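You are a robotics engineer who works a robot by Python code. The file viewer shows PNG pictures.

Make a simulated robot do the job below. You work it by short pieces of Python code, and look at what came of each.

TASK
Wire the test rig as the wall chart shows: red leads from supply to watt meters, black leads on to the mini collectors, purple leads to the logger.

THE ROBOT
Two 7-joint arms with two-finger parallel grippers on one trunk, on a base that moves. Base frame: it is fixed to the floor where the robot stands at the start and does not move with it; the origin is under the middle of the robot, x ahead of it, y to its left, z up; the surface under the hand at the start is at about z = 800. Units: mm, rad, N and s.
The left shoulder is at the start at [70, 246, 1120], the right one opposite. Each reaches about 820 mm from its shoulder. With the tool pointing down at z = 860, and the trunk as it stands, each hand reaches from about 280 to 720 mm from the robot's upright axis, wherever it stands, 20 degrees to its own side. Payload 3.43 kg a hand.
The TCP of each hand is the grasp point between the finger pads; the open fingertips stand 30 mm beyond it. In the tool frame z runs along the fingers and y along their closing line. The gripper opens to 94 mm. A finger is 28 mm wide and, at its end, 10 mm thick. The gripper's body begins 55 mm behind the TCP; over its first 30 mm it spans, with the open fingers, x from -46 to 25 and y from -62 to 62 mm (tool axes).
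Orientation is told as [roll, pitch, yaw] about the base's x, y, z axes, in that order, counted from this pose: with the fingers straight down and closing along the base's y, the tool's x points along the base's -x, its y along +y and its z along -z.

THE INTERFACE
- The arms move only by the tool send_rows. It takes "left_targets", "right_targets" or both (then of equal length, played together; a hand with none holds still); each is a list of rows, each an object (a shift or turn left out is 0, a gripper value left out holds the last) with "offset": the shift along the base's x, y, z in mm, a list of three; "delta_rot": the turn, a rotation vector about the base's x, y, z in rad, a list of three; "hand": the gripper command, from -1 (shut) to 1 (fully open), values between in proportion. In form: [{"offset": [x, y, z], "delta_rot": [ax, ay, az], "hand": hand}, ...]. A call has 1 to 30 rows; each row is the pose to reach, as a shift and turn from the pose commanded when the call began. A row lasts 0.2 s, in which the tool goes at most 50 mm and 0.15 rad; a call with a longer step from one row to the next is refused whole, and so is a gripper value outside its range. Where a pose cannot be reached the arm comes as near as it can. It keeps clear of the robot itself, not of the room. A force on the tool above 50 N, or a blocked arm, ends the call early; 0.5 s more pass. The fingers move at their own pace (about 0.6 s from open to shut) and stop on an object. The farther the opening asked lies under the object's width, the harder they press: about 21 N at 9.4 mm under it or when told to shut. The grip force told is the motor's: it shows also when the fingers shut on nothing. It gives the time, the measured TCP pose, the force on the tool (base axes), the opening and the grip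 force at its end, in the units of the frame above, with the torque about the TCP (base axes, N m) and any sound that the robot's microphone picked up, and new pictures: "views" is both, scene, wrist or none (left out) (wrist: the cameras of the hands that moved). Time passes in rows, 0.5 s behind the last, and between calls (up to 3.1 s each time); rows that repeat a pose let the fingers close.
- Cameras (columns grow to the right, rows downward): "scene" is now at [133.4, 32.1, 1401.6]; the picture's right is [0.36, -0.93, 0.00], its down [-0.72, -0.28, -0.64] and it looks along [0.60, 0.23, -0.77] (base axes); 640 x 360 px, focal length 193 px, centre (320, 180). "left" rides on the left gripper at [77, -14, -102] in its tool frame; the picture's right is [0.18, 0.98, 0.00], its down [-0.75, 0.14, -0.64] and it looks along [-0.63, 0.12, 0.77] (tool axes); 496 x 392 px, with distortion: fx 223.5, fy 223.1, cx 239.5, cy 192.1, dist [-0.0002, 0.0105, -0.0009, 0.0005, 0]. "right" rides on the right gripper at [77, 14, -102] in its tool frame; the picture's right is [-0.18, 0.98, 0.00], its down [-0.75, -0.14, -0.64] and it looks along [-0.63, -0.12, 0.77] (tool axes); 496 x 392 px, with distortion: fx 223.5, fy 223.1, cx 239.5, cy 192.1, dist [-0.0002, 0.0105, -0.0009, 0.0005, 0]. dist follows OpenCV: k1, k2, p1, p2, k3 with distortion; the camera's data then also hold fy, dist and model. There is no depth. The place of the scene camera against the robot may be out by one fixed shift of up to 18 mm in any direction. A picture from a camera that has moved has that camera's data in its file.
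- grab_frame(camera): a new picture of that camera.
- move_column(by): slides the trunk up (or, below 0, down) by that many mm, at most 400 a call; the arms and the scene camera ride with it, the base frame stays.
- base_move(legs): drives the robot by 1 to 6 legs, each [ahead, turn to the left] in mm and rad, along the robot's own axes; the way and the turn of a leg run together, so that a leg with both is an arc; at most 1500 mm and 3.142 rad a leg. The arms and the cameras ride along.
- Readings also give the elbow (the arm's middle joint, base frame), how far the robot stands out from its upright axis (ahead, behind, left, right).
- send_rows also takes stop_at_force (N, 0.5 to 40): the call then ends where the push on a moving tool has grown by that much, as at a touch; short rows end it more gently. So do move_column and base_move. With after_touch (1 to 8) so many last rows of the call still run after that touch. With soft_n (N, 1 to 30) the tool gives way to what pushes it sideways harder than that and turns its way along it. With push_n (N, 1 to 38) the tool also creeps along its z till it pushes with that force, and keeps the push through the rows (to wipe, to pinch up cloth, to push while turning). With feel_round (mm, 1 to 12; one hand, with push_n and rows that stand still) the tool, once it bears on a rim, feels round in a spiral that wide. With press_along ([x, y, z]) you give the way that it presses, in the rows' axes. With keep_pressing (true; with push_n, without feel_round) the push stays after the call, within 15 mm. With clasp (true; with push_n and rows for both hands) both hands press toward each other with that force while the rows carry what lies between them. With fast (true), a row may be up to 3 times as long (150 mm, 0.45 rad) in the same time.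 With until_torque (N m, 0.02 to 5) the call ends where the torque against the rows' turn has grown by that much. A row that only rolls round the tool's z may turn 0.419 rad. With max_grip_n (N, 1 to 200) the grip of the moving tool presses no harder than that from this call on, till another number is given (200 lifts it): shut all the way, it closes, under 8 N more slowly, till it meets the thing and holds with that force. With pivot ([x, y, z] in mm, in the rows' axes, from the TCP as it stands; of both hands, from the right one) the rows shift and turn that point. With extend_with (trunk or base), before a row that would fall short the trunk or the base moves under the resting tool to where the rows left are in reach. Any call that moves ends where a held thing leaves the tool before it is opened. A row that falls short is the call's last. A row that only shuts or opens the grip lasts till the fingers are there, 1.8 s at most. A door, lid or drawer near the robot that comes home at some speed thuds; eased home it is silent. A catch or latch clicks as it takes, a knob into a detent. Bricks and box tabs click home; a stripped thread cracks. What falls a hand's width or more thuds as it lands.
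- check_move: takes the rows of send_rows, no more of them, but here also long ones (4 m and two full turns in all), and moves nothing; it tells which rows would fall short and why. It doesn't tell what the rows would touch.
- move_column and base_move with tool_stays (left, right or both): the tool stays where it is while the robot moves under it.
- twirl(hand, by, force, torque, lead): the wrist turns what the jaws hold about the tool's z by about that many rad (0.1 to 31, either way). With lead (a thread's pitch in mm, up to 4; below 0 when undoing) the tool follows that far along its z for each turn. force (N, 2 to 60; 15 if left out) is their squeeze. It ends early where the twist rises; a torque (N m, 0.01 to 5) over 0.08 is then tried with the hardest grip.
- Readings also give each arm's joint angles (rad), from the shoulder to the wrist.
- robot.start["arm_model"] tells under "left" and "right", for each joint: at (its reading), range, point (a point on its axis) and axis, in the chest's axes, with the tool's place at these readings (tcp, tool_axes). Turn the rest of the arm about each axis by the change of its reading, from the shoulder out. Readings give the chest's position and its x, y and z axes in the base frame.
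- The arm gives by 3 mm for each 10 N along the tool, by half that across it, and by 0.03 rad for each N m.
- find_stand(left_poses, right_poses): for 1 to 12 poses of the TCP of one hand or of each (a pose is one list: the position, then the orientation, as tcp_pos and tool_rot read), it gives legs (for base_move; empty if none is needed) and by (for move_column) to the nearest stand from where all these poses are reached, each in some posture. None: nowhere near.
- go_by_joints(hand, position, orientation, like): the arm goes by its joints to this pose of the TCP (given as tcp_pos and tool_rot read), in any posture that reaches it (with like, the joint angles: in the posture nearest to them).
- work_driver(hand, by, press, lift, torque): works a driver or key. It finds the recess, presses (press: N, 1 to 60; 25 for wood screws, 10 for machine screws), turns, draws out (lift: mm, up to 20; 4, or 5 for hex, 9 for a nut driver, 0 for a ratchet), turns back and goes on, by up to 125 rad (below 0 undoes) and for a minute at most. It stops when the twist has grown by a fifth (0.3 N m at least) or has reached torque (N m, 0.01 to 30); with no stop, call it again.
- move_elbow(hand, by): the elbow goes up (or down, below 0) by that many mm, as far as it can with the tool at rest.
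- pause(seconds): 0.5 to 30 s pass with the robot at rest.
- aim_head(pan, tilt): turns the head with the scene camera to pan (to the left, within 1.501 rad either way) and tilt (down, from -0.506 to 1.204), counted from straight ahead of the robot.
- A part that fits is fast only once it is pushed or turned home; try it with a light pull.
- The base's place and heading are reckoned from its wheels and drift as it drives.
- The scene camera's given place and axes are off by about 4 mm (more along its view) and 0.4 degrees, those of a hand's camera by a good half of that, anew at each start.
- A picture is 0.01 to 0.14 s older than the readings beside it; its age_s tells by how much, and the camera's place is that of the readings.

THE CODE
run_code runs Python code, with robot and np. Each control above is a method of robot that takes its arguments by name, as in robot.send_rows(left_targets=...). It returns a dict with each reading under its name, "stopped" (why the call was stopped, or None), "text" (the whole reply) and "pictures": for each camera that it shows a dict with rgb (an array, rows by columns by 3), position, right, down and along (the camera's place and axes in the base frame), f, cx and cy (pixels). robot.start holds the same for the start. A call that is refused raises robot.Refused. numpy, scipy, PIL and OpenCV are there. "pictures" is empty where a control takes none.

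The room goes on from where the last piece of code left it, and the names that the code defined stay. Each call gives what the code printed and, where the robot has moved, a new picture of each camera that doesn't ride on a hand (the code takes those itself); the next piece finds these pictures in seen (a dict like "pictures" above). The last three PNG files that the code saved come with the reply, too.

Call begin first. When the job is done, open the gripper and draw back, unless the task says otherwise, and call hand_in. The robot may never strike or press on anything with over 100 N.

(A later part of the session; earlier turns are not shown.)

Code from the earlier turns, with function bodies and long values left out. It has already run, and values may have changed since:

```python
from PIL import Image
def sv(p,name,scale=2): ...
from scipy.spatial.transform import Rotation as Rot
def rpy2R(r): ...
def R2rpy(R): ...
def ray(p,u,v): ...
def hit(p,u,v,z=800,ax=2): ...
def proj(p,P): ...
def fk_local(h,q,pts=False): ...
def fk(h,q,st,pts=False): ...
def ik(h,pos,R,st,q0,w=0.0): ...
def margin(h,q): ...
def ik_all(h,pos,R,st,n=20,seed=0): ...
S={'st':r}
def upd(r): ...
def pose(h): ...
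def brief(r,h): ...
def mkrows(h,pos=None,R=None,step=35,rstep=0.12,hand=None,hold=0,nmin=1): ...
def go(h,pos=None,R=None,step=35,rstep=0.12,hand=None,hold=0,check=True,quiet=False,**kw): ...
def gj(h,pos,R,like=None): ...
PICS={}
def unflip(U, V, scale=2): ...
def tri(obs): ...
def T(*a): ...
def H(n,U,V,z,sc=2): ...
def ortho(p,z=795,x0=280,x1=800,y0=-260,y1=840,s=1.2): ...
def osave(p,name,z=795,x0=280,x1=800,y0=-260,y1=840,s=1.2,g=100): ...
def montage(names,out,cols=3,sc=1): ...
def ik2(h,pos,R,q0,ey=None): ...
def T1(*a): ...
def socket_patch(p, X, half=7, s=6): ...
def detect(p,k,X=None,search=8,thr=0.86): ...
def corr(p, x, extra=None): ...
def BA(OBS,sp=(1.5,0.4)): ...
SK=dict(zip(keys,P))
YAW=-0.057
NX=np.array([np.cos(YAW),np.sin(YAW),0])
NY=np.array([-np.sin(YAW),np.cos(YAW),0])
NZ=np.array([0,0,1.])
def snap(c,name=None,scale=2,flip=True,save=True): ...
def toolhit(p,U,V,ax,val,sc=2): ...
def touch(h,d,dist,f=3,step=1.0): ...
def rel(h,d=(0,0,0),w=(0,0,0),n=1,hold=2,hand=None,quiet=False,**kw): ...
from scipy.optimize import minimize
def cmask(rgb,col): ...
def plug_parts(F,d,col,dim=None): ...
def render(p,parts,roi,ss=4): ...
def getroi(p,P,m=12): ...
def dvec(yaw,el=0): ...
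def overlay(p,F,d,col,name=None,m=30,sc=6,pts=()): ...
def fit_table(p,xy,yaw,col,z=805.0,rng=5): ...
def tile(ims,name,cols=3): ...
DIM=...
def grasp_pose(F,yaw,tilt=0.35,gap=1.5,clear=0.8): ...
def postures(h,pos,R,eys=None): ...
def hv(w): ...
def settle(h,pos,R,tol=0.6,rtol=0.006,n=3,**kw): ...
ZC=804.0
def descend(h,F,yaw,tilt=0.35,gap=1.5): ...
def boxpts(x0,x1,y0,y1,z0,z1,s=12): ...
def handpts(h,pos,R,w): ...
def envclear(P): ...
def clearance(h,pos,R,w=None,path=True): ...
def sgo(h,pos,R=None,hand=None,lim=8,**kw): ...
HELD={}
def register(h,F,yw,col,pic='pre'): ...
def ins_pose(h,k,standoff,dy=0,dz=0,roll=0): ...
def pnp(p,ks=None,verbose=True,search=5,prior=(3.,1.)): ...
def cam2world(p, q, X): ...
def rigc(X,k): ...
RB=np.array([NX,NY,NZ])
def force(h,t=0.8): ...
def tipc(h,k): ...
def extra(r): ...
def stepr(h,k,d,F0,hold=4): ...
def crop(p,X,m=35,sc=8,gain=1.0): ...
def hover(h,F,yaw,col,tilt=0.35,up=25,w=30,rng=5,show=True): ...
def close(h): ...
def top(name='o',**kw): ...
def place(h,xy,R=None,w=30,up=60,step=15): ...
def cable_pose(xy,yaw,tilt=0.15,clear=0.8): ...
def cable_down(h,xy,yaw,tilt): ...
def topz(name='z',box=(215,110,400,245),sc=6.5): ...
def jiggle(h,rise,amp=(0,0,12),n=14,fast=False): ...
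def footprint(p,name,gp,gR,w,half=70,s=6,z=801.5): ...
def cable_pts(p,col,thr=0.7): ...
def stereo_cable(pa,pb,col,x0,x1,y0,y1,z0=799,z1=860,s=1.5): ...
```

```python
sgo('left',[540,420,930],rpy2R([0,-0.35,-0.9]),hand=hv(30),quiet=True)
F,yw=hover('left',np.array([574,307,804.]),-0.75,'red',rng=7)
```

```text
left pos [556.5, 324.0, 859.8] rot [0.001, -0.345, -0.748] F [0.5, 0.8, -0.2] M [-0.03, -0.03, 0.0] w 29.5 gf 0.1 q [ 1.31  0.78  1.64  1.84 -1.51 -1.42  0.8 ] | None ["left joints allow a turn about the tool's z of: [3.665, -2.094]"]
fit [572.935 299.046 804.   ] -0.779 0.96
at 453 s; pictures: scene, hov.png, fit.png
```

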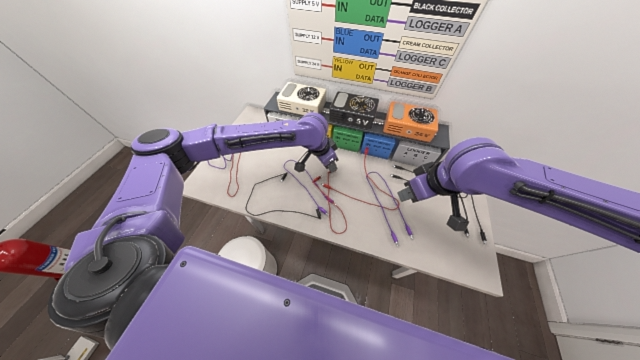

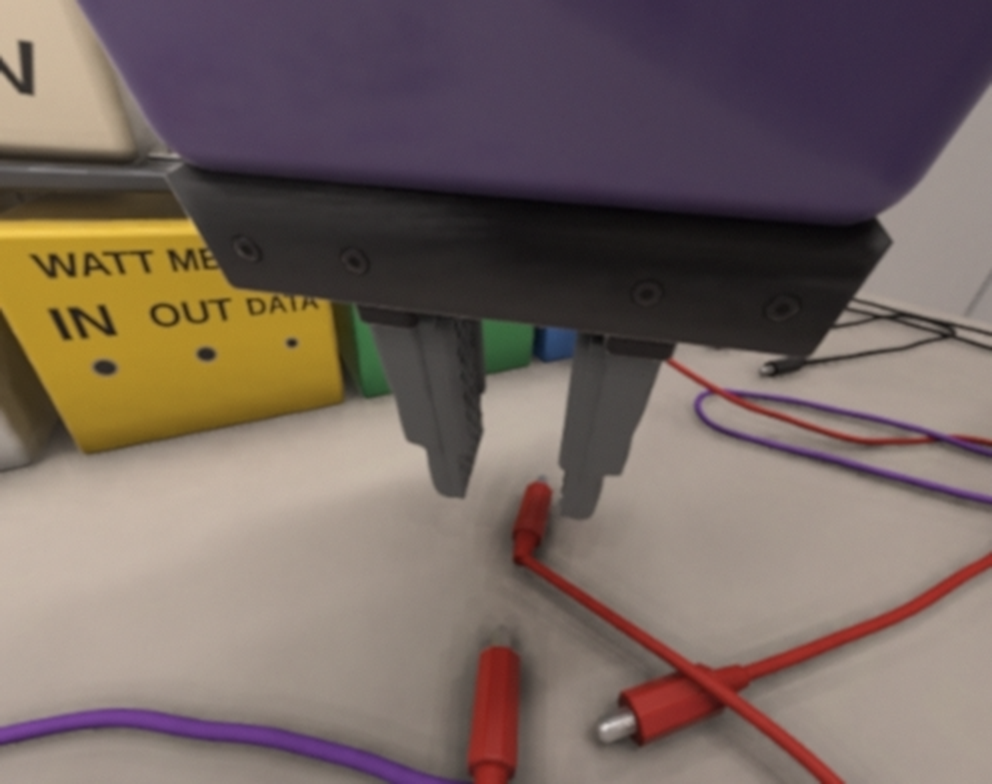

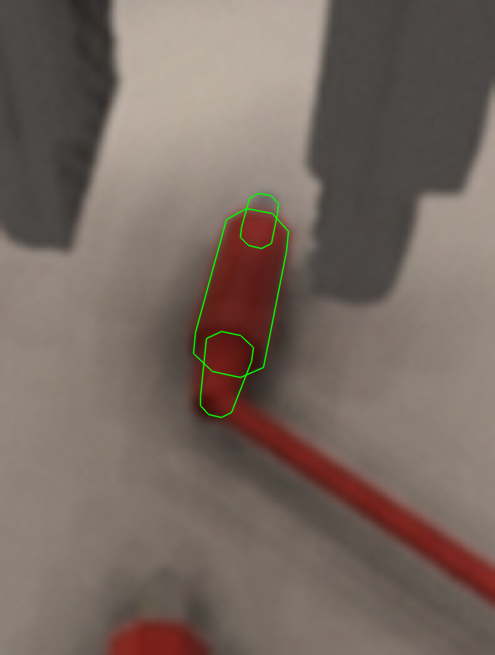

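```python
_pp=plug_parts
def plug_parts(F,d,col,dim=None):
    a,b=_pp(F,d,col,dim); return a[:2],b
F,yw,q=fit_table(PICS['hov'],F,yw,'red',z=ZC,rng=2); print(F,yw,q)
def pick(h,F,yw,col,tilt=0.35,gap=1.5):
    descend(h,F,yw,tilt,gap); p=snap(h,'pre',save=False); close(h); snap(h,'post',save=False); register(h,F,yw,col)
    Hd=HELD[h]; ims=[overlay(PICS[n],PICS[n]['tcp']+PICS[n]['R']@Hd['F'],PICS[n]['R']@Hd['d'],col,m=18,sc=7) for n in('pre','post')]
    tile(ims,'grip',2)
pick('left',F,yw,'red')
p0,R1=pose('left'); go('left',p0+[0,0,60],step=12,quiet=True)
ip,iR=ins_pose('left','yI',50); sgo('left',ip+[0,0,15],iR,step=15,quiet=True,stop_at_force=4)
ip,iR=ins_pose('left','yI',14); sgo('left',ip,iR,step=10); print(settle('left',ip,iR))
tp,tR=np.array([600,300,872]),rpy2R([0,-0.7,1.2]); print(clearance('right',tp,tR,70))
sgo('right',[560,220,900],tR,hand=hv(70),quiet=True)
sgo('right',tp,tR,hold=2)
pr=snap('right','r'); pl=snap('left','l',save=False); ql=pnp(pl); qr=pnp(pr)
pos,R=pose('left'); Fq=cam2world(pl,ql,pos+R@HELD['left']['F']); dw=R@HELD['left']['d']; print('own',rigc(Fq+dw*9.5,'yI'),'arm',tipc('left','yI'))
tile([overlay(qr,Fq,dw,'red',m=20,sc=9,pts=[SK['yI']]),overlay(ql,Fq,dw,'red',m=15,sc=8,pts=[SK['yI']])],'m',2)
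```

```text
[572.257 299.627 804.   ] -0.7836462763255548 1.06
err [-1.092 -0.53  -1.482]
left pos [552.6, 317.7, 833.1] rot [0.001, -0.35, -0.778] F [0.5, -0.8, 0.6] M [0.01, 0.0, -0.02] w 29.5 gf 0.0 q [ 1.26  0.76  1.63  1.82 -1.57 -1.36  0.76] | stopped in row 9 (left hand): the force on the tool changed by as much as was asked; the commanded pose now lies on the row's line, as far along as the tool got ["left joints allow a turn about the tool's z of: [3.665, -2.094]", "stopped in row 9 (left hand): the force on the tool changed by as much as was asked; the commanded pose now lies on the row's line, as far along as the tool got"]
corner z 800.1182634007919 xy err [-1.992  0.47 ]
grip 9.9 20.9 [0.0, 0.1, 0.9]
plug in tool [-15.842   2.023  36.763] [-0.939 -0.01   0.343] 0.96
left pos [636.8, 438.3, 868.0] rot [-0.003, -0.353, -0.056] F [-0.3, -0.4, -1.3] M [0.0, 0.03, -0.03] w 9.9 gf 21.5 q [ 1.41  0.85  1.59  1.64 -1.52 -1.46  1.27] | None ["left joints allow a turn about the tool's z of: [4.189, -1.745]"]
[-0.534 -0.441  0.518]
{'table': 40.0, 'rig': 25.7, 'coll': 42.7, 'wall': 176.0, 'other': 71.0}
right pos [599.4, 300.9, 873.3] rot [-0.002, -0.703, 1.2] F [0.4, -0.2, -0.4] M [-0.02, -0.04, -0.02] w 69.8 gf 0.0 q [ 1.47  0.31  1.44  1.39 -1.27 -0.82 -0.02] | None ["right joints allow a turn about the tool's z of: [4.538, -2.967]"]
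pnp left ['s5', 's12', 's24', 'yO', 'yD', 'gI'] [ 0.78  2.48 -0.89  0.82 -0.49 -1.51] max px 0.08
pnp right ['yI', 'yO'] [-2.13  1.64 -0.05  1.41  0.99  0.3 ] max px 0.04
own [-16.666   0.709   0.636] arm [-14.86   -0.219   0.493]
at 474 s; pictures: scene, grip.png, r.png, m.png
```

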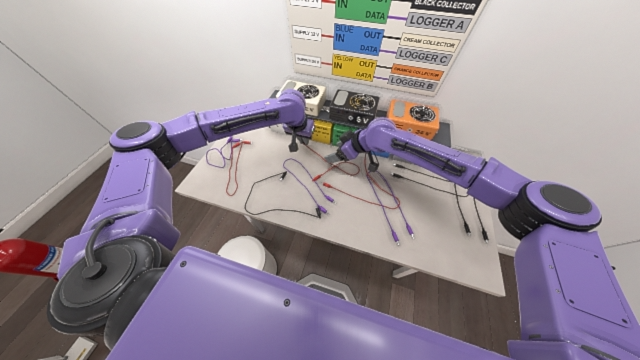

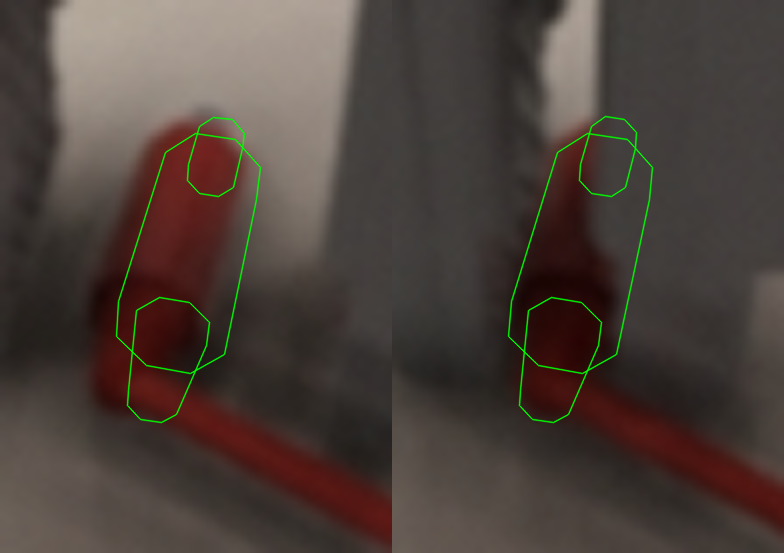

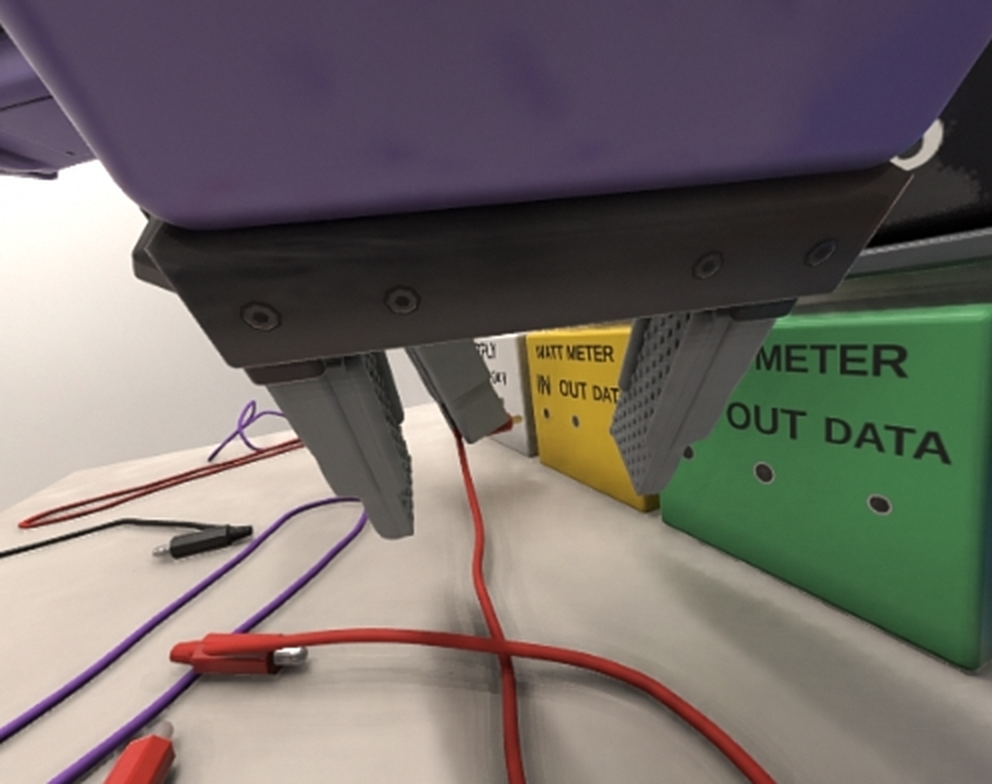

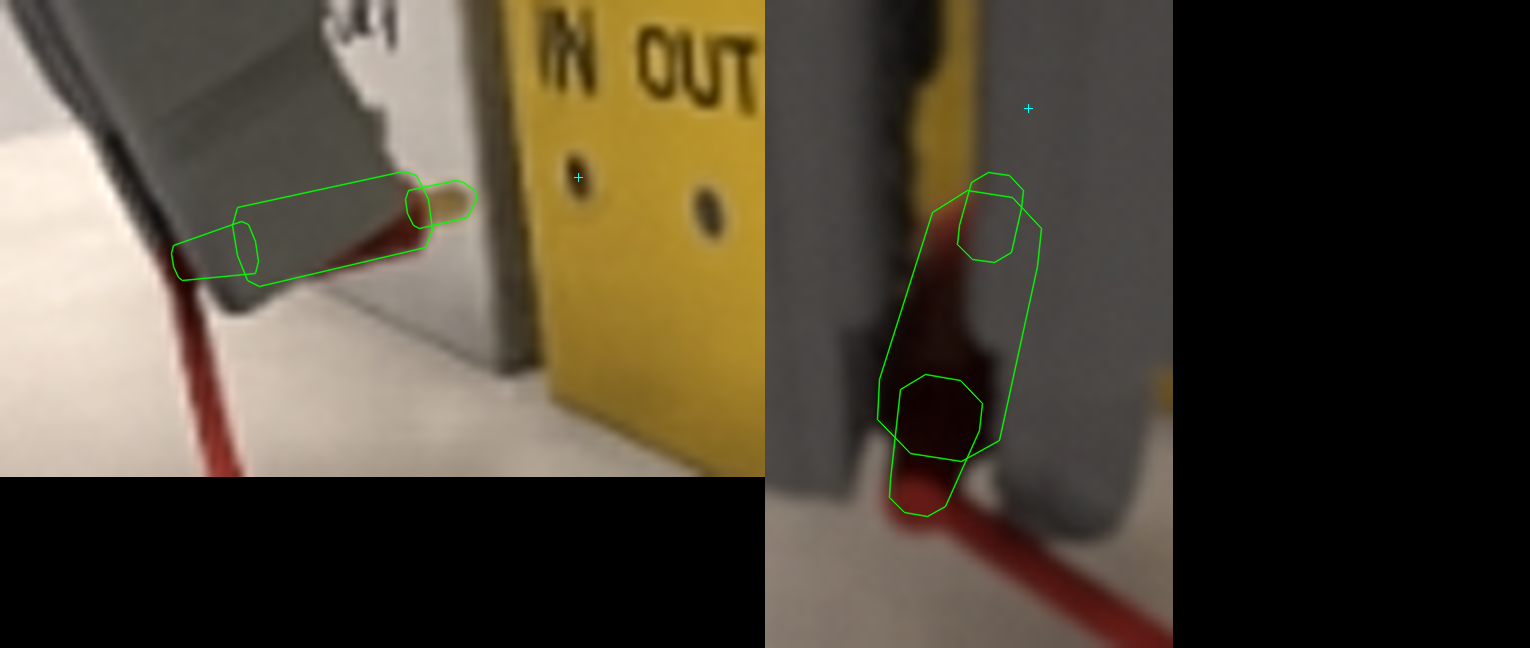

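```python
CAL={'right':np.array([-1.2,-0.3]),'left':np.array([-0.3,0.1])}
def own(h,k,verbose=False):
    p=snap(h,'own',save=False); q=pnp(p,verbose=verbose); pos,R=pose(h); Hd=HELD[h]
    return rigc(cam2world(p,q,pos+R@(Hd['F']+Hd['d']*DIM[Hd['col']]['pin'])),k)
def align(h,k,standoff=3.0,off=(0,0),n=5):
    for i in range(n):
        t=own(h,k,verbose=(i==0)); e=np.array([-standoff,*(CAL[h]+off)])-t; print('own',t.round(2),'arm',tipc(h,k).round(2))
        if abs(e[0])<1.5 and np.abs(e[1:]).max()<0.55: break
        _,iR=ins_pose(h,k,0,roll=HELD[h].get('roll',0)); w=Rot.from_matrix(iR@pose(h)[1].T).as_rotvec()
        rel(h,RB.T@e*(1 if i==0 else 0.8),w if np.linalg.norm(w)>0.008 else (0,0,0),n=int(np.ceil(np.linalg.norm(e)/5)),hold=2,quiet=True)
    return t
def push(h,k,t0,fmax=17,nmax=40):
    F0=force(h,1.5); base=t0-tipc(h,k); f=np.zeros(3); snapd=False; full=DIM[HELD[h]['col']]['pin']; log=[]
    for i in range(nmax):
        d=[1.0 if i>0 else 1.5,np.clip(0.4*f[1],-0.6,0.6)*(abs(f[1])>0.35),np.clip(0.4*f[2],-0.6,0.6)*(abs(f[2])>0.35)]
        r=rel(h,RB.T@np.array(d),hold=4,quiet=True); f=RB@(np.array(r[h+'_mean force'])-F0); t=tipc(h,k)+base; ex=extra(r)
        log.append('%.1f,%.1f,%.1f:f%.1f,%.1f,%.1f%s'%(*t,*f,ex or ''))
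        if any('snap' in e or 'click' in e for e in ex): snapd=True
        if snapd and -f[0]>14: break
        if -f[0]>fmax: break
        if t[0]<2.0 and -f[0]>7.5: log.append('BLOCKED'); break
    print(' | '.join(log)); S['F0']=F0; S['f']=f; print('own now',own(h,k).round(2),'snap',snapd,'w',r[h+'_grip_width'])
    return snapd
def release(h,k,w=21,back=True):
    F0=S['F0']; f=S['f']; log=[]
    for i in range(12):
        dx=np.clip((f[0]-2.5)*0.33,-4,-0.7)
        r=rel(h,RB.T@np.array([dx,np.clip(0.3*f[1],-0.5,0.5),np.clip(0.3*f[2],-0.5,0.5)]),hold=4,quiet=True); f=RB@(np.array(r[h+'_mean force'])-F0)
        log.append('%.1f:f%.1f,%.1f,%.1f%s'%(tipc(h,k)[0],*f,extra(r) or ''))
        if f[0]>1.3: break
    r=rel(h,NX*(1.5+0.4*f[0]),hold=4,quiet=True); f=RB@(np.array(r[h+'_mean force'])-F0); log.append('%.1f:f%.1f'%(tipc(h,k)[0],f[0]))
    print('pull test',' | '.join(log))
    rel(h,hand=hv(w),hold=4,quiet=True)
    if back:
        z=pose(h)[1][:,2]; r=rel(h,-z*28,n=5,hold=0,quiet=True); r=rel(h,-NX*25+NZ*8,n=3,quiet=True)
t=align('left','yI'); ok=push('left','yI',t)
pr=snap('right','r',save=False); Image.fromarray(crop(pr,SK['yI']-NX*10)).save('m.png')
```

```text
pnp left ['s5', 's12', 's24', 'yO', 'yD', 'gI'] [ 0.77  2.63 -0.88  0.78 -0.5  -1.5 ] max px 0.09
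own [-16.66   0.72   0.62] arm [-14.86  -0.22   0.49]
own [-2.72 -0.08 -0.23] arm [-1.07 -1.42  0.49]
-0.3,0.1,-0.8:f0.3,-0.0,-0.2 | 0.4,-0.7,-3.1:f0.1,-0.1,-0.3 | 1.4,1.4,-1.5:f0.1,0.2,0.0 | 1.4,0.9,-0.6:f-0.8,0.2,-0.7 | 2.8,1.3,-2.1:f-1.8,0.9,-0.1 | 2.8,0.7,-0.6:f-2.7,0.7,0.0 | 3.0,2.0,-1.2:f-3.7,-0.5,-0.1 | 3.3,2.0,-1.2:f-4.7,-0.7,-0.4 | 5.2,1.0,-0.3:f-6.1,0.5,1.4 | 5.6,1.0,-0.3:f-6.7,1.0,0.7 | 5.7,1.3,-1.2:f-8.8,0.1,0.6 | 5.7,1.3,-1.2:f-8.5,0.0,0.3 | 5.9,0.2,-1.4:f-10.2,0.2,0.3 | 8.9,1.5,-0.6:f-8.5,0.4,-0.2 | 8.8,0.7,-1.1:f-8.0,0.6,-0.8['heard: snap'] | 10.1,1.2,0.2:f-8.2,0.7,-0.1 | 10.3,1.3,0.1:f-11.1,0.1,-1.5 | 10.3,1.4,-0.0:f-12.3,0.3,-0.1 | 10.4,1.4,0.1:f-14.7,-0.2,0.1
own now [10.62  0.7   0.03] snap True w 9.9
at 497 s; pictures: scene, m.png
```

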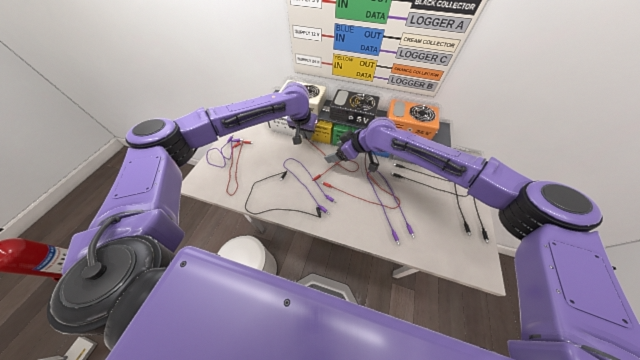

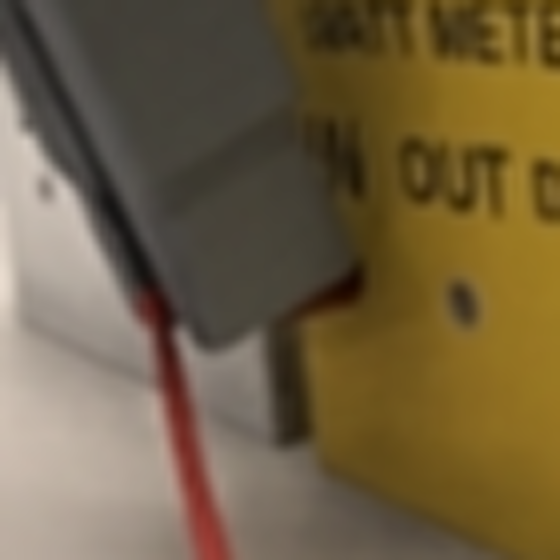

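```python
CAL['left']=np.array([0.4,0.0])
release('left','yI')
pr=snap('right','r',save=False); Image.fromarray(crop(pr,SK['yI']-NX*10,sc=6)).save('m.png')
sgo('right',[560,220,920],quiet=True)
sgo('right',[450,50,980],rpy2R([0,-0.3,0.6]),quiet=True)
sgo('left',[560,450,920],rpy2R([0,-0.1,-0.2]),hand=1,hold=2)
p=snap('left','h1',save=False); osave(p,'o',z=803,x0=400,x1=690,y0=200,y1=600,s=3,g=50)
```

```text
pull test 12.1:f-7.9,0.1,-0.1 | 12.0:f-0.7,-1.6,-0.5 | 12.1:f2.7,-2.7,0.1 | 12.1:f-1.9
left pos [561.8, 450.0, 920.8] rot [0.002, -0.109, -0.197] F [0.1, 0.5, 0.4] M [-0.01, 0.02, 0.04] w 94.0 gf 0.0 q [ 1.62  0.97  1.54  1.81 -1.05 -1.8   1.26] | None ["left joints allow a turn about the tool's z of: [4.538, -1.745]"]
at 510 s; pictures: scene, m.png, o.png
```

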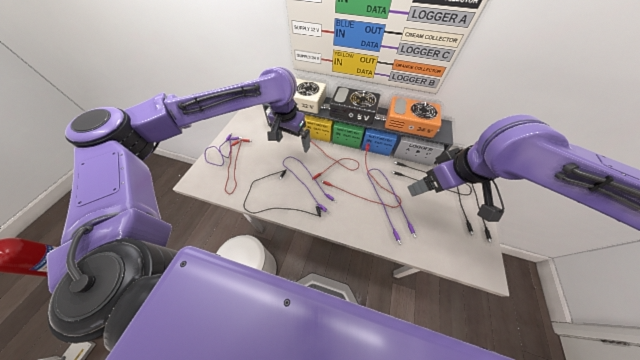

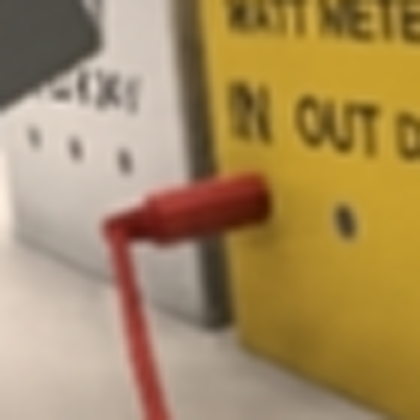

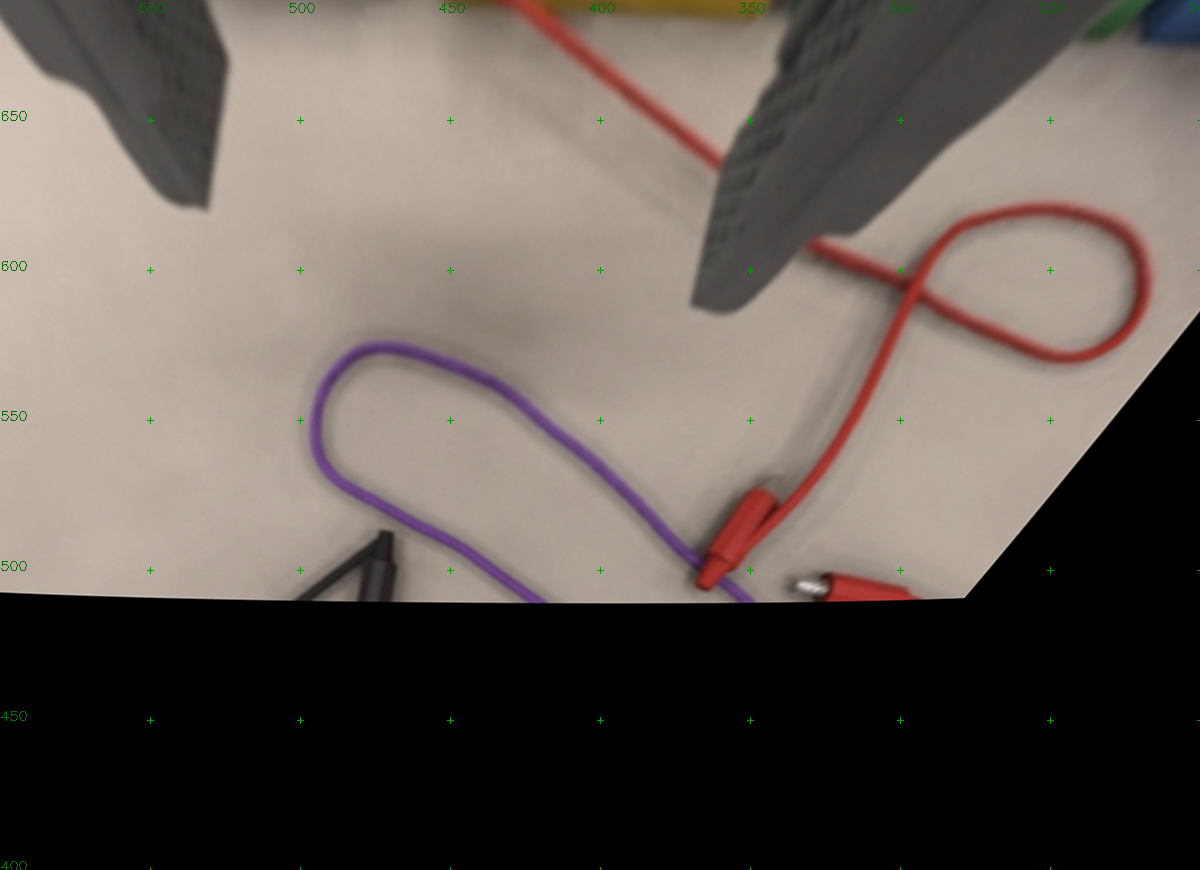

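```python
print(S['st']['chest position'])
gp,gR=cable_pose((556,313),-0.45,0.2)
sgo('left',gp+[0,0,35],gR,hand=hv(26),hold=2)
p=snap('left','hov',save=False); footprint(p,'o',gp,gR,26,z=806)
```

```text
[26.1, 240.4, 1100.1]
left pos [551.6, 313.8, 867.0] rot [0.001, -0.193, -0.449] F [-0.2, -0.2, -0.6] M [0.0, 0.02, -0.01] w 26.1 gf 0.0 q [ 1.49  0.66  1.54  1.78 -1.3  -1.62  1.22] | None ["left joints allow a turn about the tool's z of: [4.189, -1.745]"]
at 512 s; pictures: scene, o.png
```

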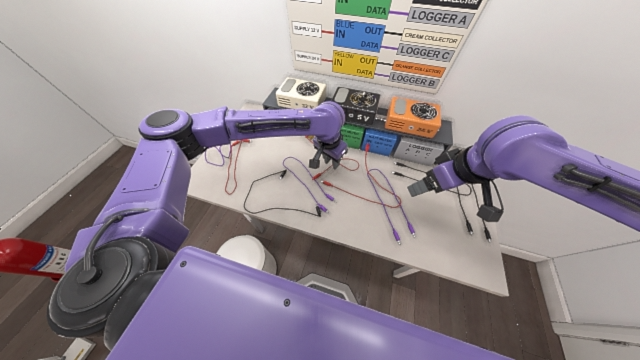

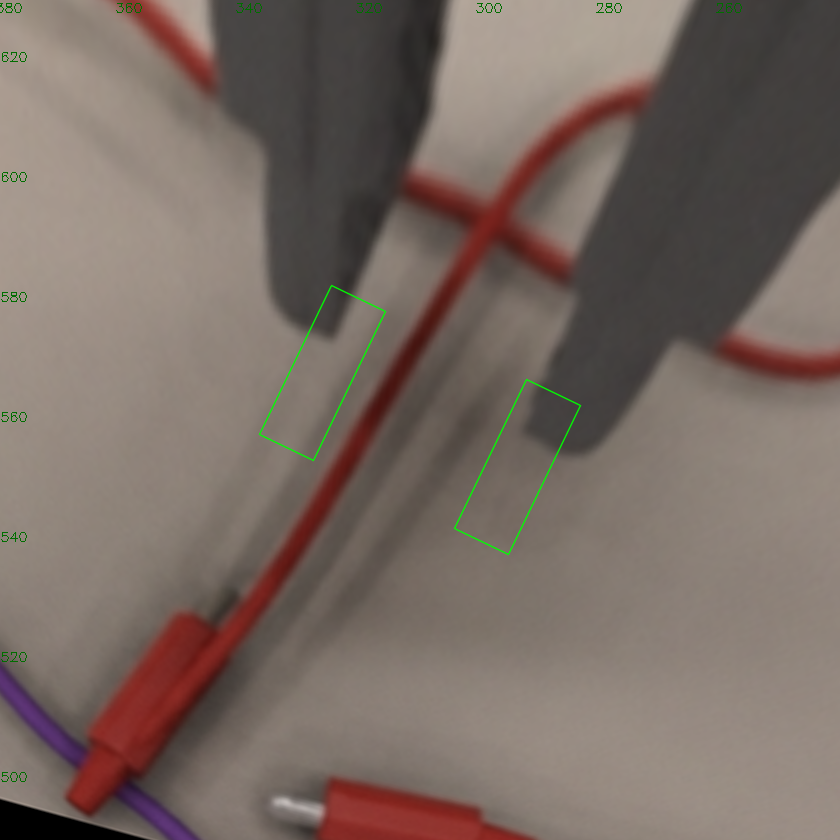

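```python
cable_down('left',(559,319),-0.52,0.2); close('left')
p0,R1=pose('left'); sgo('left',p0+[0,0,125],step=12,quiet=True,stop_at_force=4)
sgo('left',[590,470,965],rpy2R([0,-0.1,-1.5]),step=15,quiet=True,stop_at_force=4)
sgo('left',[610,570,965],rpy2R([0,-0.1,-2.3]),step=15,stop_at_force=4)
robot.pause(seconds=1)
snap('left','l'); topz('z',box=(200,90,385,225))
```

```text
low z 800.9858608633108 [ 1.57  -0.014  0.217]
grip 3.0 20.9 [-0.1, -0.3, 0.3]
left pos [608.8, 571.0, 963.2] rot [0.003, -0.103, -2.299] F [0.4, 1.1, 0.3] M [0.02, -0.01, -0.01] w 3.0 gf 20.7 q [ 1.49  0.95  1.84  1.34 -0.76 -2.25 -1.05] | None ["left joints allow a turn about the tool's z of: [2.269, -4.363]"]
at 536 s; pictures: scene, l.png, z.png
```

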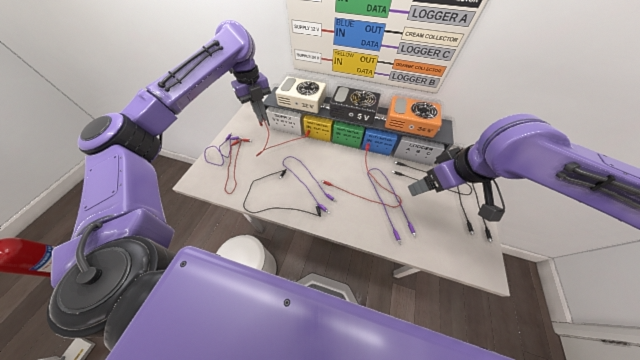

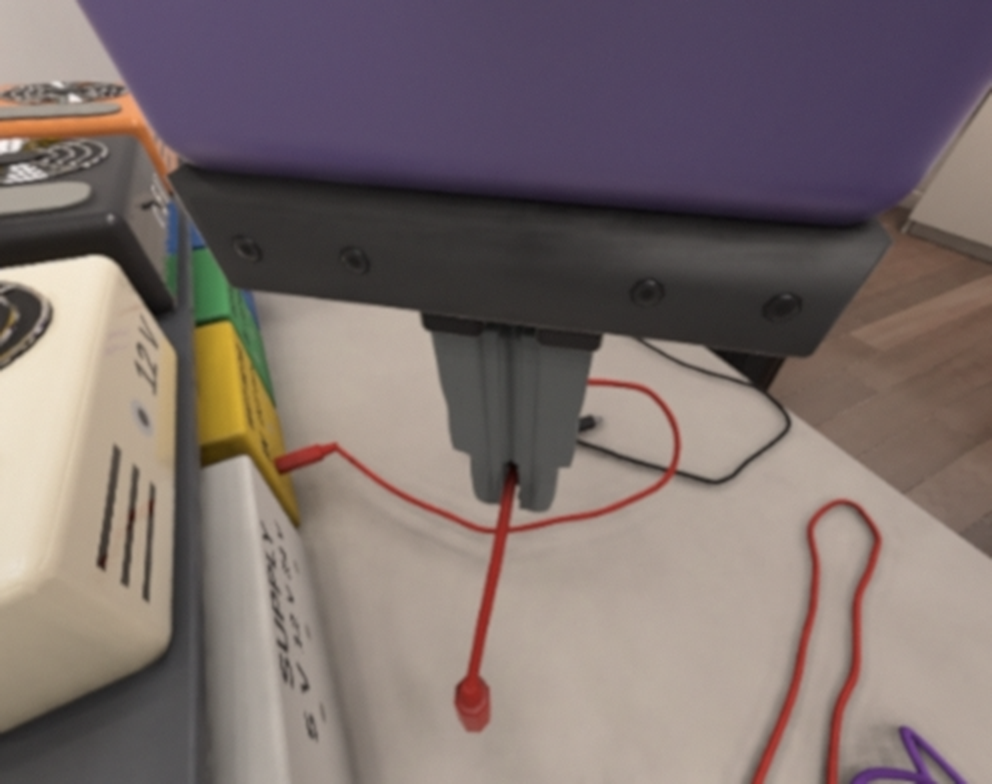

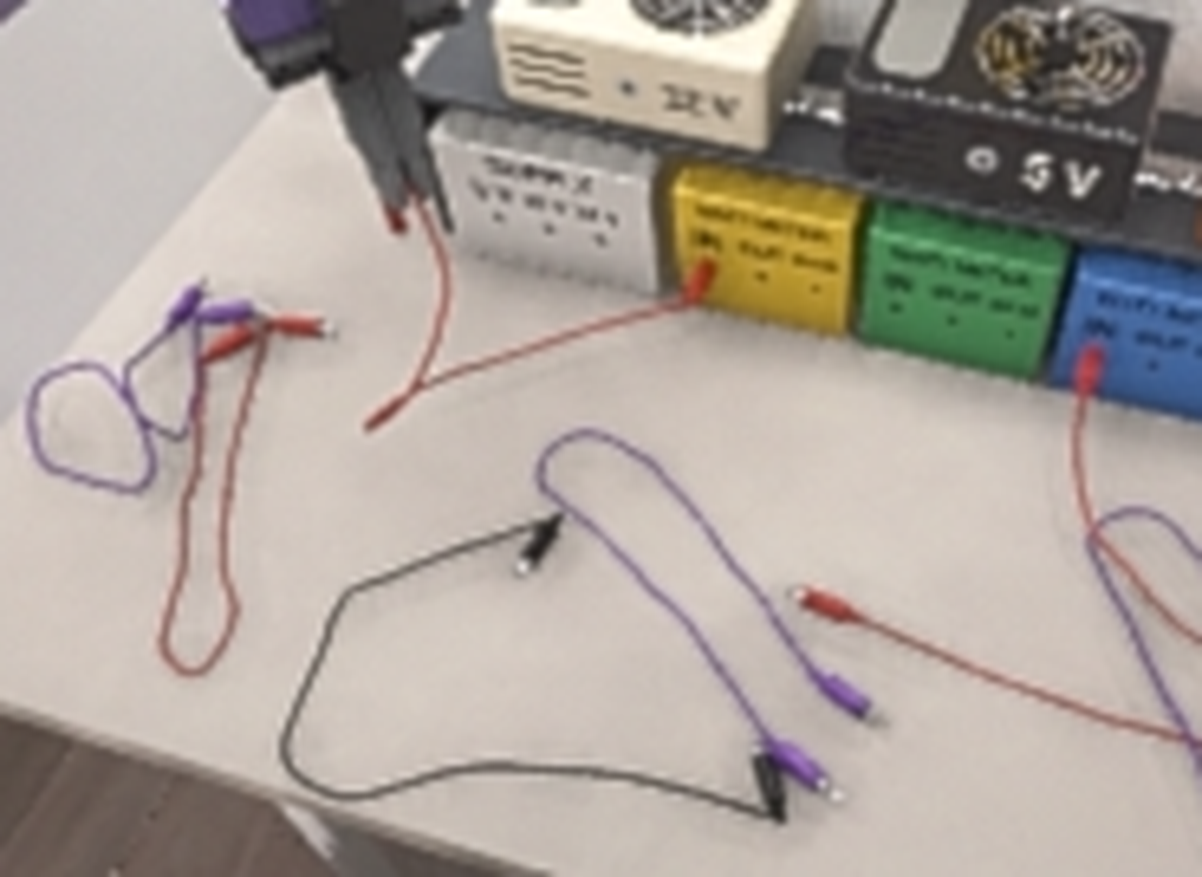

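```python
sgo('left',[620,590,905],step=10,quiet=True,stop_at_force=4)
snap('left','l1',save=False)
sgo('left',[600,565,870],step=8,quiet=True,stop_at_force=4)
snap('left','l2',save=False)
sgo('left',[575,538,840],step=8,quiet=True,stop_at_force=4)
snap('left','l3_',save=False)
rel('left',hand=hv(24),hold=3,quiet=True); rel('left',[0,0,70],n=5,quiet=True)
snap('left','l4_',save=False)
montage(['l1','l2','l3_','l4_'],'m',2,1.3)
```

```text
at 547 s; pictures: scene, m.png
```

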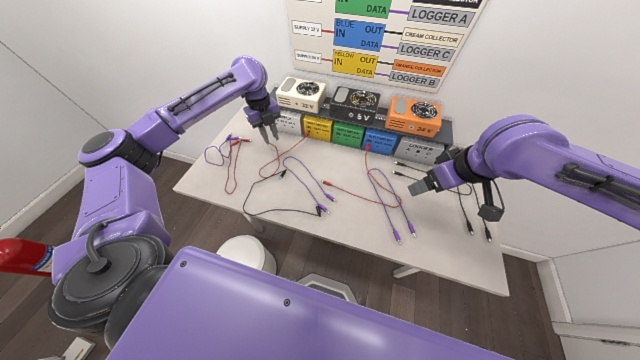

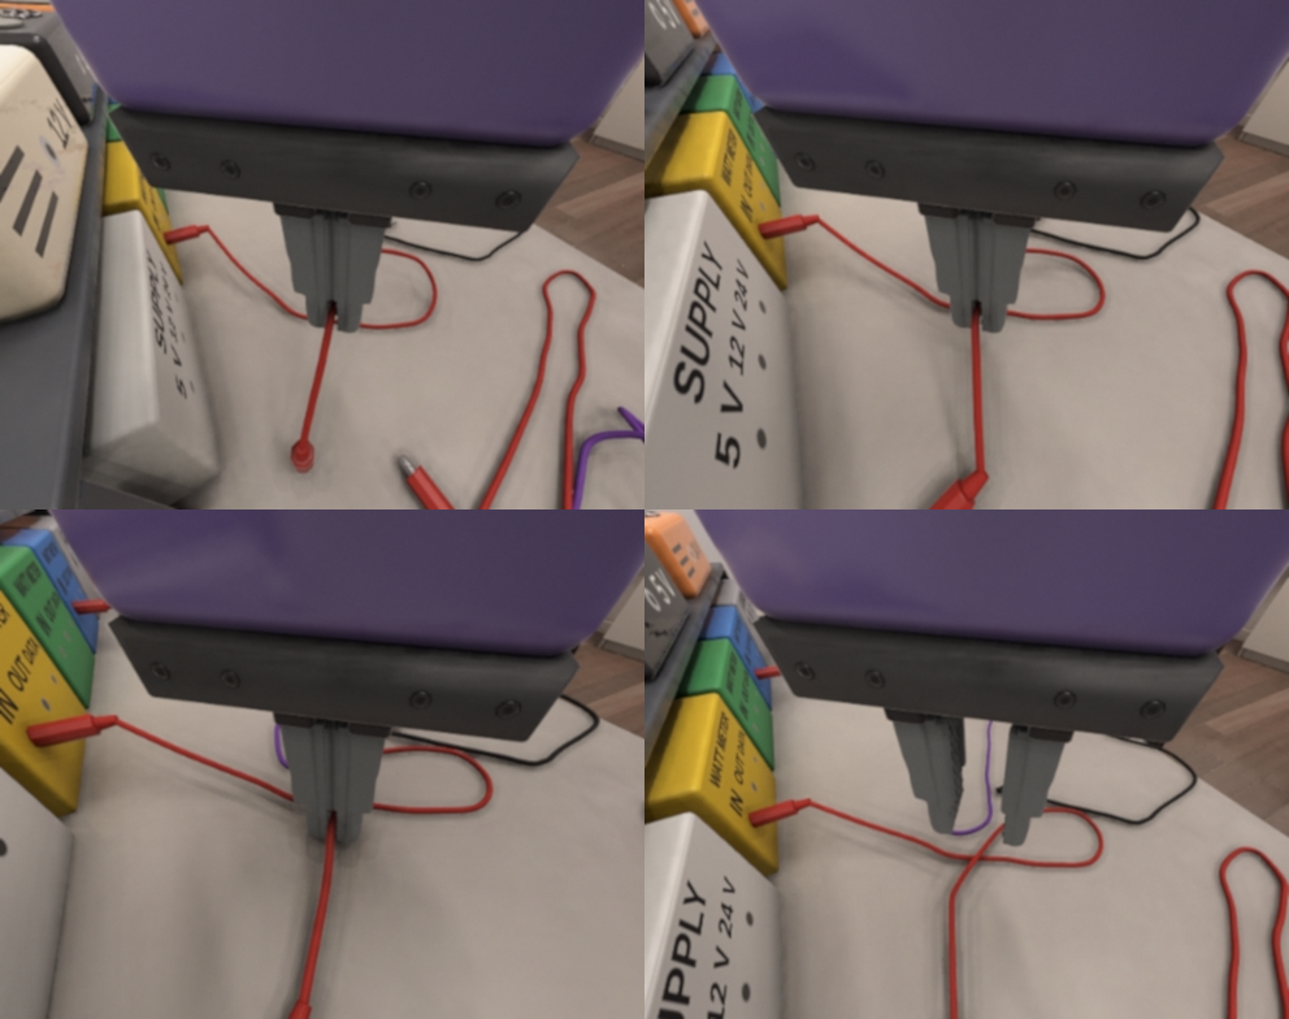

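```python
sgo('left',[570,560,930],rpy2R([0,-0.2,-0.8]),quiet=True)
sgo('left',[600,580,890],rpy2R([0,-0.2,0.6]),hand=hv(50),hold=2)
p=snap('left','h1',save=False); osave(p,'o',z=804,x0=560,x1=720,y0=540,y1=760,s=4,g=20)
```

```text
left pos [600.2, 579.8, 889.7] rot [-0.001, -0.201, 0.598] F [0.1, 0.0, -0.6] M [0.01, -0.01, -0.01] w 50.1 gf 0.1 q [ 1.57  1.11  1.51  1.66 -1.23 -1.73  1.74] | None ["left joints allow a turn about the tool's z of: [4.712, -1.222]"]
at 553 s; pictures: scene, o.png
```

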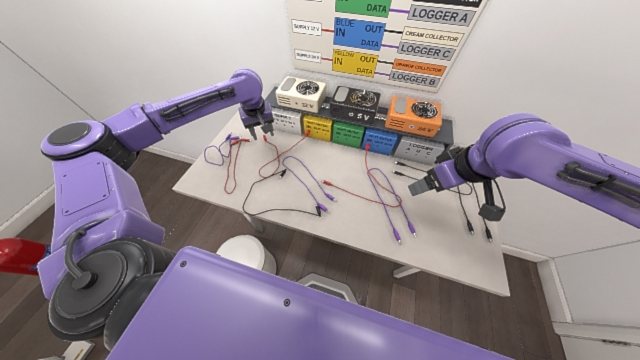

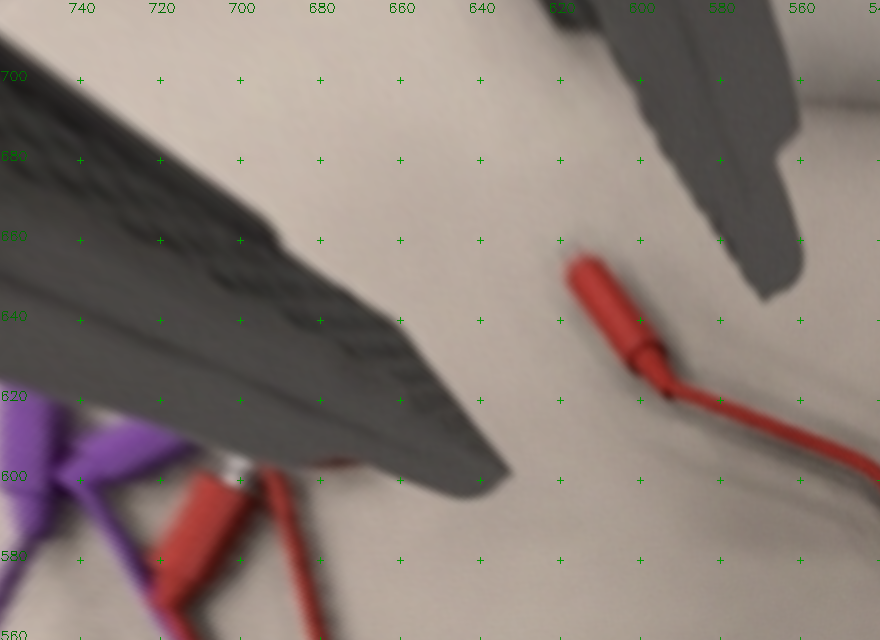

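```python
def fit_multi(ps,F,yaw,col,free=('el',),z=ZC,el0=0.0,dimfit=False):
    D0=dict(DIM[col]); data=[]
    for p in ps:
        roi=getroi(p,np.vstack(plug_parts(F,dvec(yaw),col)[0]),10); u0,v0,u1,v1=roi; data.append((p,roi,cmask(p['rgb'],col)[v0:v1,u0:u1]))
    def unpack(x):
        D=dict(D0); el=x[3]/20 if 'el' in free else 0; zz=z+(x[4] if 'z' in free else max(0,np.sin(el))*25)
        if dimfit: D['L']+=x[5]; D['r']+=x[6]*0.3
        return np.array([x[0],x[1],zz]),x[2]/20,el,D
    def cost(x):
        F_,y_,el,D=unpack(x); parts=_pp(F_,dvec(y_,el),col,D)[0][:2]; c=0
        for p,roi,m in data:
            r=render(p,parts,roi); c+=float((r*r-2*r*m).sum())
        return c+1e-3*np.sum(x[3:]**2)
    x=np.array([F[0],F[1],yaw*20,el0*20,0,0,0.]); 
    for it in range(3):
        x=minimize(cost,x,method='Nelder-Mead',options=dict(initial_simplex=x+np.vstack([np.zeros(7),np.eye(7)*1.5/(it+1)]),xatol=0.05,fatol=0.03,maxfev=600)).x
    return unpack(x)
for n,xy,yw_,col in[('g',(551,343),1.235,'red'),('g',(506,353),1.34,'red'),('a2',(550,343),1.235,'red'),('a1',(550,345),1.235,'red'),('a1',(506,354),1.34,'red')]:
    print(n,fit_multi([PICS[n]],np.array([*xy,ZC]),yw_,col,free=(),dimfit=True))
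for n,xy,yw_,col in[('l2',(621,452),-1.4,'purple'),('a1',(450,296),-1.85,'purple'),('c6',(578,437),-1.3,'purple'),('a3',(595,91),1.4,'black'),('c2',(595,91),1.4,'black')]:
    F_,y_,q=fit_table(PICS[n],xy,yw_,col,z=ZC,rng=7); print(n,fit_multi([PICS[n]],F_,y_,col,free=(),dimfit=True))
```

```text
g (array([551.166, 344.192, 804.   ]), np.float64(1.2354972044963666), 0, {'r': np.float64(5.14254791967138), 'L': np.float64(29.676640331422277), 'pin': 9.5, 'pr': 2.75})
g (array([506.728, 354.751, 804.   ]), np.float64(1.3395420430859868), 0, {'r': np.float64(5.190276093350624), 'L': np.float64(28.751245588445244), 'pin': 9.5, 'pr': 2.75})
a2 (array([550.962, 344.644, 804.   ]), np.float64(1.2356507208461391), 0, {'r': np.float64(5.324698742319019), 'L': np.float64(29.295176748108126), 'pin': 9.5, 'pr': 2.75})
a1 (array([552.101, 346.174, 804.   ]), np.float64(1.2239880357900386), 0, {'r': np.float64(4.9677503945618495), 'L': np.float64(28.998758382665635), 'pin': 9.5, 'pr': 2.75})
a1 (array([507.427, 356.798, 804.   ]), np.float64(1.3383922321347679), 0, {'r': np.float64(4.98705252005624), 'L': np.float64(28.46708943026009), 'pin': 9.5, 'pr': 2.75})
code22:49: RuntimeWarning: invalid value encountered in scalar divide
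  return F,x[2]/20,round(-best.fun/float((r*r).sum()),2)
l2 (array([587.631, 364.663, 804.   ]), np.float64(-1.712147665940949), 0, {'r': np.float64(0.008830152143795011), 'L': np.float64(-14.349334130023706), 'pin': 14.0, 'pr': 1.75})
a1 (array([438.037, 282.361, 804.   ]), np.float64(-1.8424102973948266), 0, {'r': np.float64(5.270830899328818), 'L': np.float64(28.218123930824397), 'pin': 14.0, 'pr': 1.75})
c6 (array([578.544, 439.051, 804.   ]), np.float64(-1.2837516667573659), 0, {'r': np.float64(5.135827231251924), 'L': np.float64(27.25028772646064), 'pin': 14.0, 'pr': 1.75})
a3 (array([595.171,  92.579, 804.   ]), np.float64(1.417884520002188), 0, {'r': np.float64(5.9357785521848285), 'L': np.float64(30.030879922843113), 'pin': 9.5, 'pr': 2.75})
c2 (array([595.396,  92.121, 804.   ]), np.float64(1.4075046676054672), 0, {'r': np.float64(5.726794190201442), 'L': np.float64(34.35210193179554), 'pin': 9.5, 'pr': 2.75})
at 553 s; pictures: none, as the robot has not moved
```

```python
F,yw,q=fit_table(PICS['h1'],(652,613),0.63,'red',z=ZC,rng=2); print(F,yw,q)
F,yw=hover('left',F,yw,'red',rng=2,show=False)
print(clearance('left',*grasp_pose(F,yw),30))
pick('left',F,yw,'red')
p0,R1=pose('left'); sgo('left',p0+[-15,0,50],step=12,quiet=True)
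ip,iR=ins_pose('left','s24',45); sgo('left',ip+[0,0,10],iR,step=15,quiet=True,stop_at_force=4)
ip,iR=ins_pose('left','s24',14); sgo('left',ip,iR,step=10); print(settle('left',ip,iR))
def sideview(h,k,dist=125,yaw=1.2,back=82,z=34,w=70,tilt=0.7,show=True):
    o='left' if h=='right' else 'right'; sg=1 if o=='left' else -1
    tp=SK[k]-NX*back+NY*sg*dist+NZ*z; tR=rpy2R([0,-tilt,-sg*yaw+YAW])
    if np.linalg.norm(pose(o)[0]-tp)>60: sgo(o,tp-NX*40+NY*sg*60+NZ*45,tR,hand=hv(w),quiet=True)
    sgo(o,tp,tR,hand=hv(w),hold=2,quiet=True)
    look(h,k,show)
def look(h,k,show=True):
    o='left' if h=='right' else 'right'
    po=snap(o,'side',save=show); ph=snap(h,'own',save=False); qh=pnp(ph); qo=pnp(po); Hd=HELD[h]
    pos,R=pose(h); Fq=cam2world(ph,qh,pos+R@Hd['F']); dw=R@Hd['d']; print('own',rigc(Fq+dw*DIM[Hd['col']]['pin'],k),'arm',tipc(h,k))
    tile([overlay(qo,Fq,dw,Hd['col'],m=18,sc=10,pts=[SK[k]]),overlay(qh,Fq,dw,Hd['col'],m=12,sc=7,pts=[SK[k]])],'m',2)
sideview('left','s24',dist=150,yaw=1.25,back=90,z=45,show=False)
```

```text
[649.793 612.472 804.   ] 0.6473053384860344 1.08
left pos [627.5, 596.8, 859.0] rot [-0.002, -0.35, 0.648] F [-0.1, -1.0, 0.2] M [0.0, 0.0, -0.04] w 29.9 gf 0.1 q [ 1.52  1.07  1.47  1.6  -1.48 -1.57  1.76] | None ["left joints allow a turn about the tool's z of: [4.712, -1.222]"]
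fit [649.616 613.708 804.   ] 0.638 1.04
{'table': 0.8, 'rig': 14.9, 'coll': 32.7, 'wall': 165.0, 'other': 390.0}
err [ 0.915 -0.253 -1.082]
left pos [630.7, 596.9, 832.1] rot [0.001, -0.348, 0.642] F [-0.1, 0.2, 0.1] M [0.0, 0.01, -0.03] w 29.9 gf 0.1 q [ 1.49  1.05  1.44  1.57 -1.52 -1.49  1.73] | stopped in row 9 (left hand): the force on the tool changed by as much as was asked; the commanded pose now lies on the row's line, as far along as the tool got ["left joints allow a turn about the tool's z of: [4.712, -1.222]", "stopped in row 9 (left hand): the force on the tool changed by as much as was asked; the commanded pose now lies on the row's line, as far along as the tool got"]
corner z 799.1240579382234 xy err [ 1.115 -1.953]
grip 10.1 21.5 [0.2, -0.7, 0.2]
plug in tool [-13.578  -0.559  35.561] [-0.94  -0.004  0.341] 0.97
left pos [643.7, 507.6, 866.6] rot [0.0, -0.348, -0.056] F [0.1, -0.5, 0.5] M [0.03, -0.04, -0.01] w 10.1 gf 21.3 q [ 1.57  0.98  1.43  1.61 -1.41 -1.36  1.08] | None ["left joints allow a turn about the tool's z of: [4.014, -1.92]"]
[-1.943  0.255 -0.831]
pnp left ['s5', 'yO', 'yD'] [ 1.66 -0.4   1.16  1.29 -1.18 -1.55] max px 0.05
pnp right ['s12', 's24', 'yD', 'gI'] [-1.1   0.63  0.87  1.85 -0.01  1.28] max px 0.14
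own [-17.451   2.005  -1.019] arm [-15.167   1.189  -0.461]
at 574 s; pictures: scene, grip.png, m.png
```

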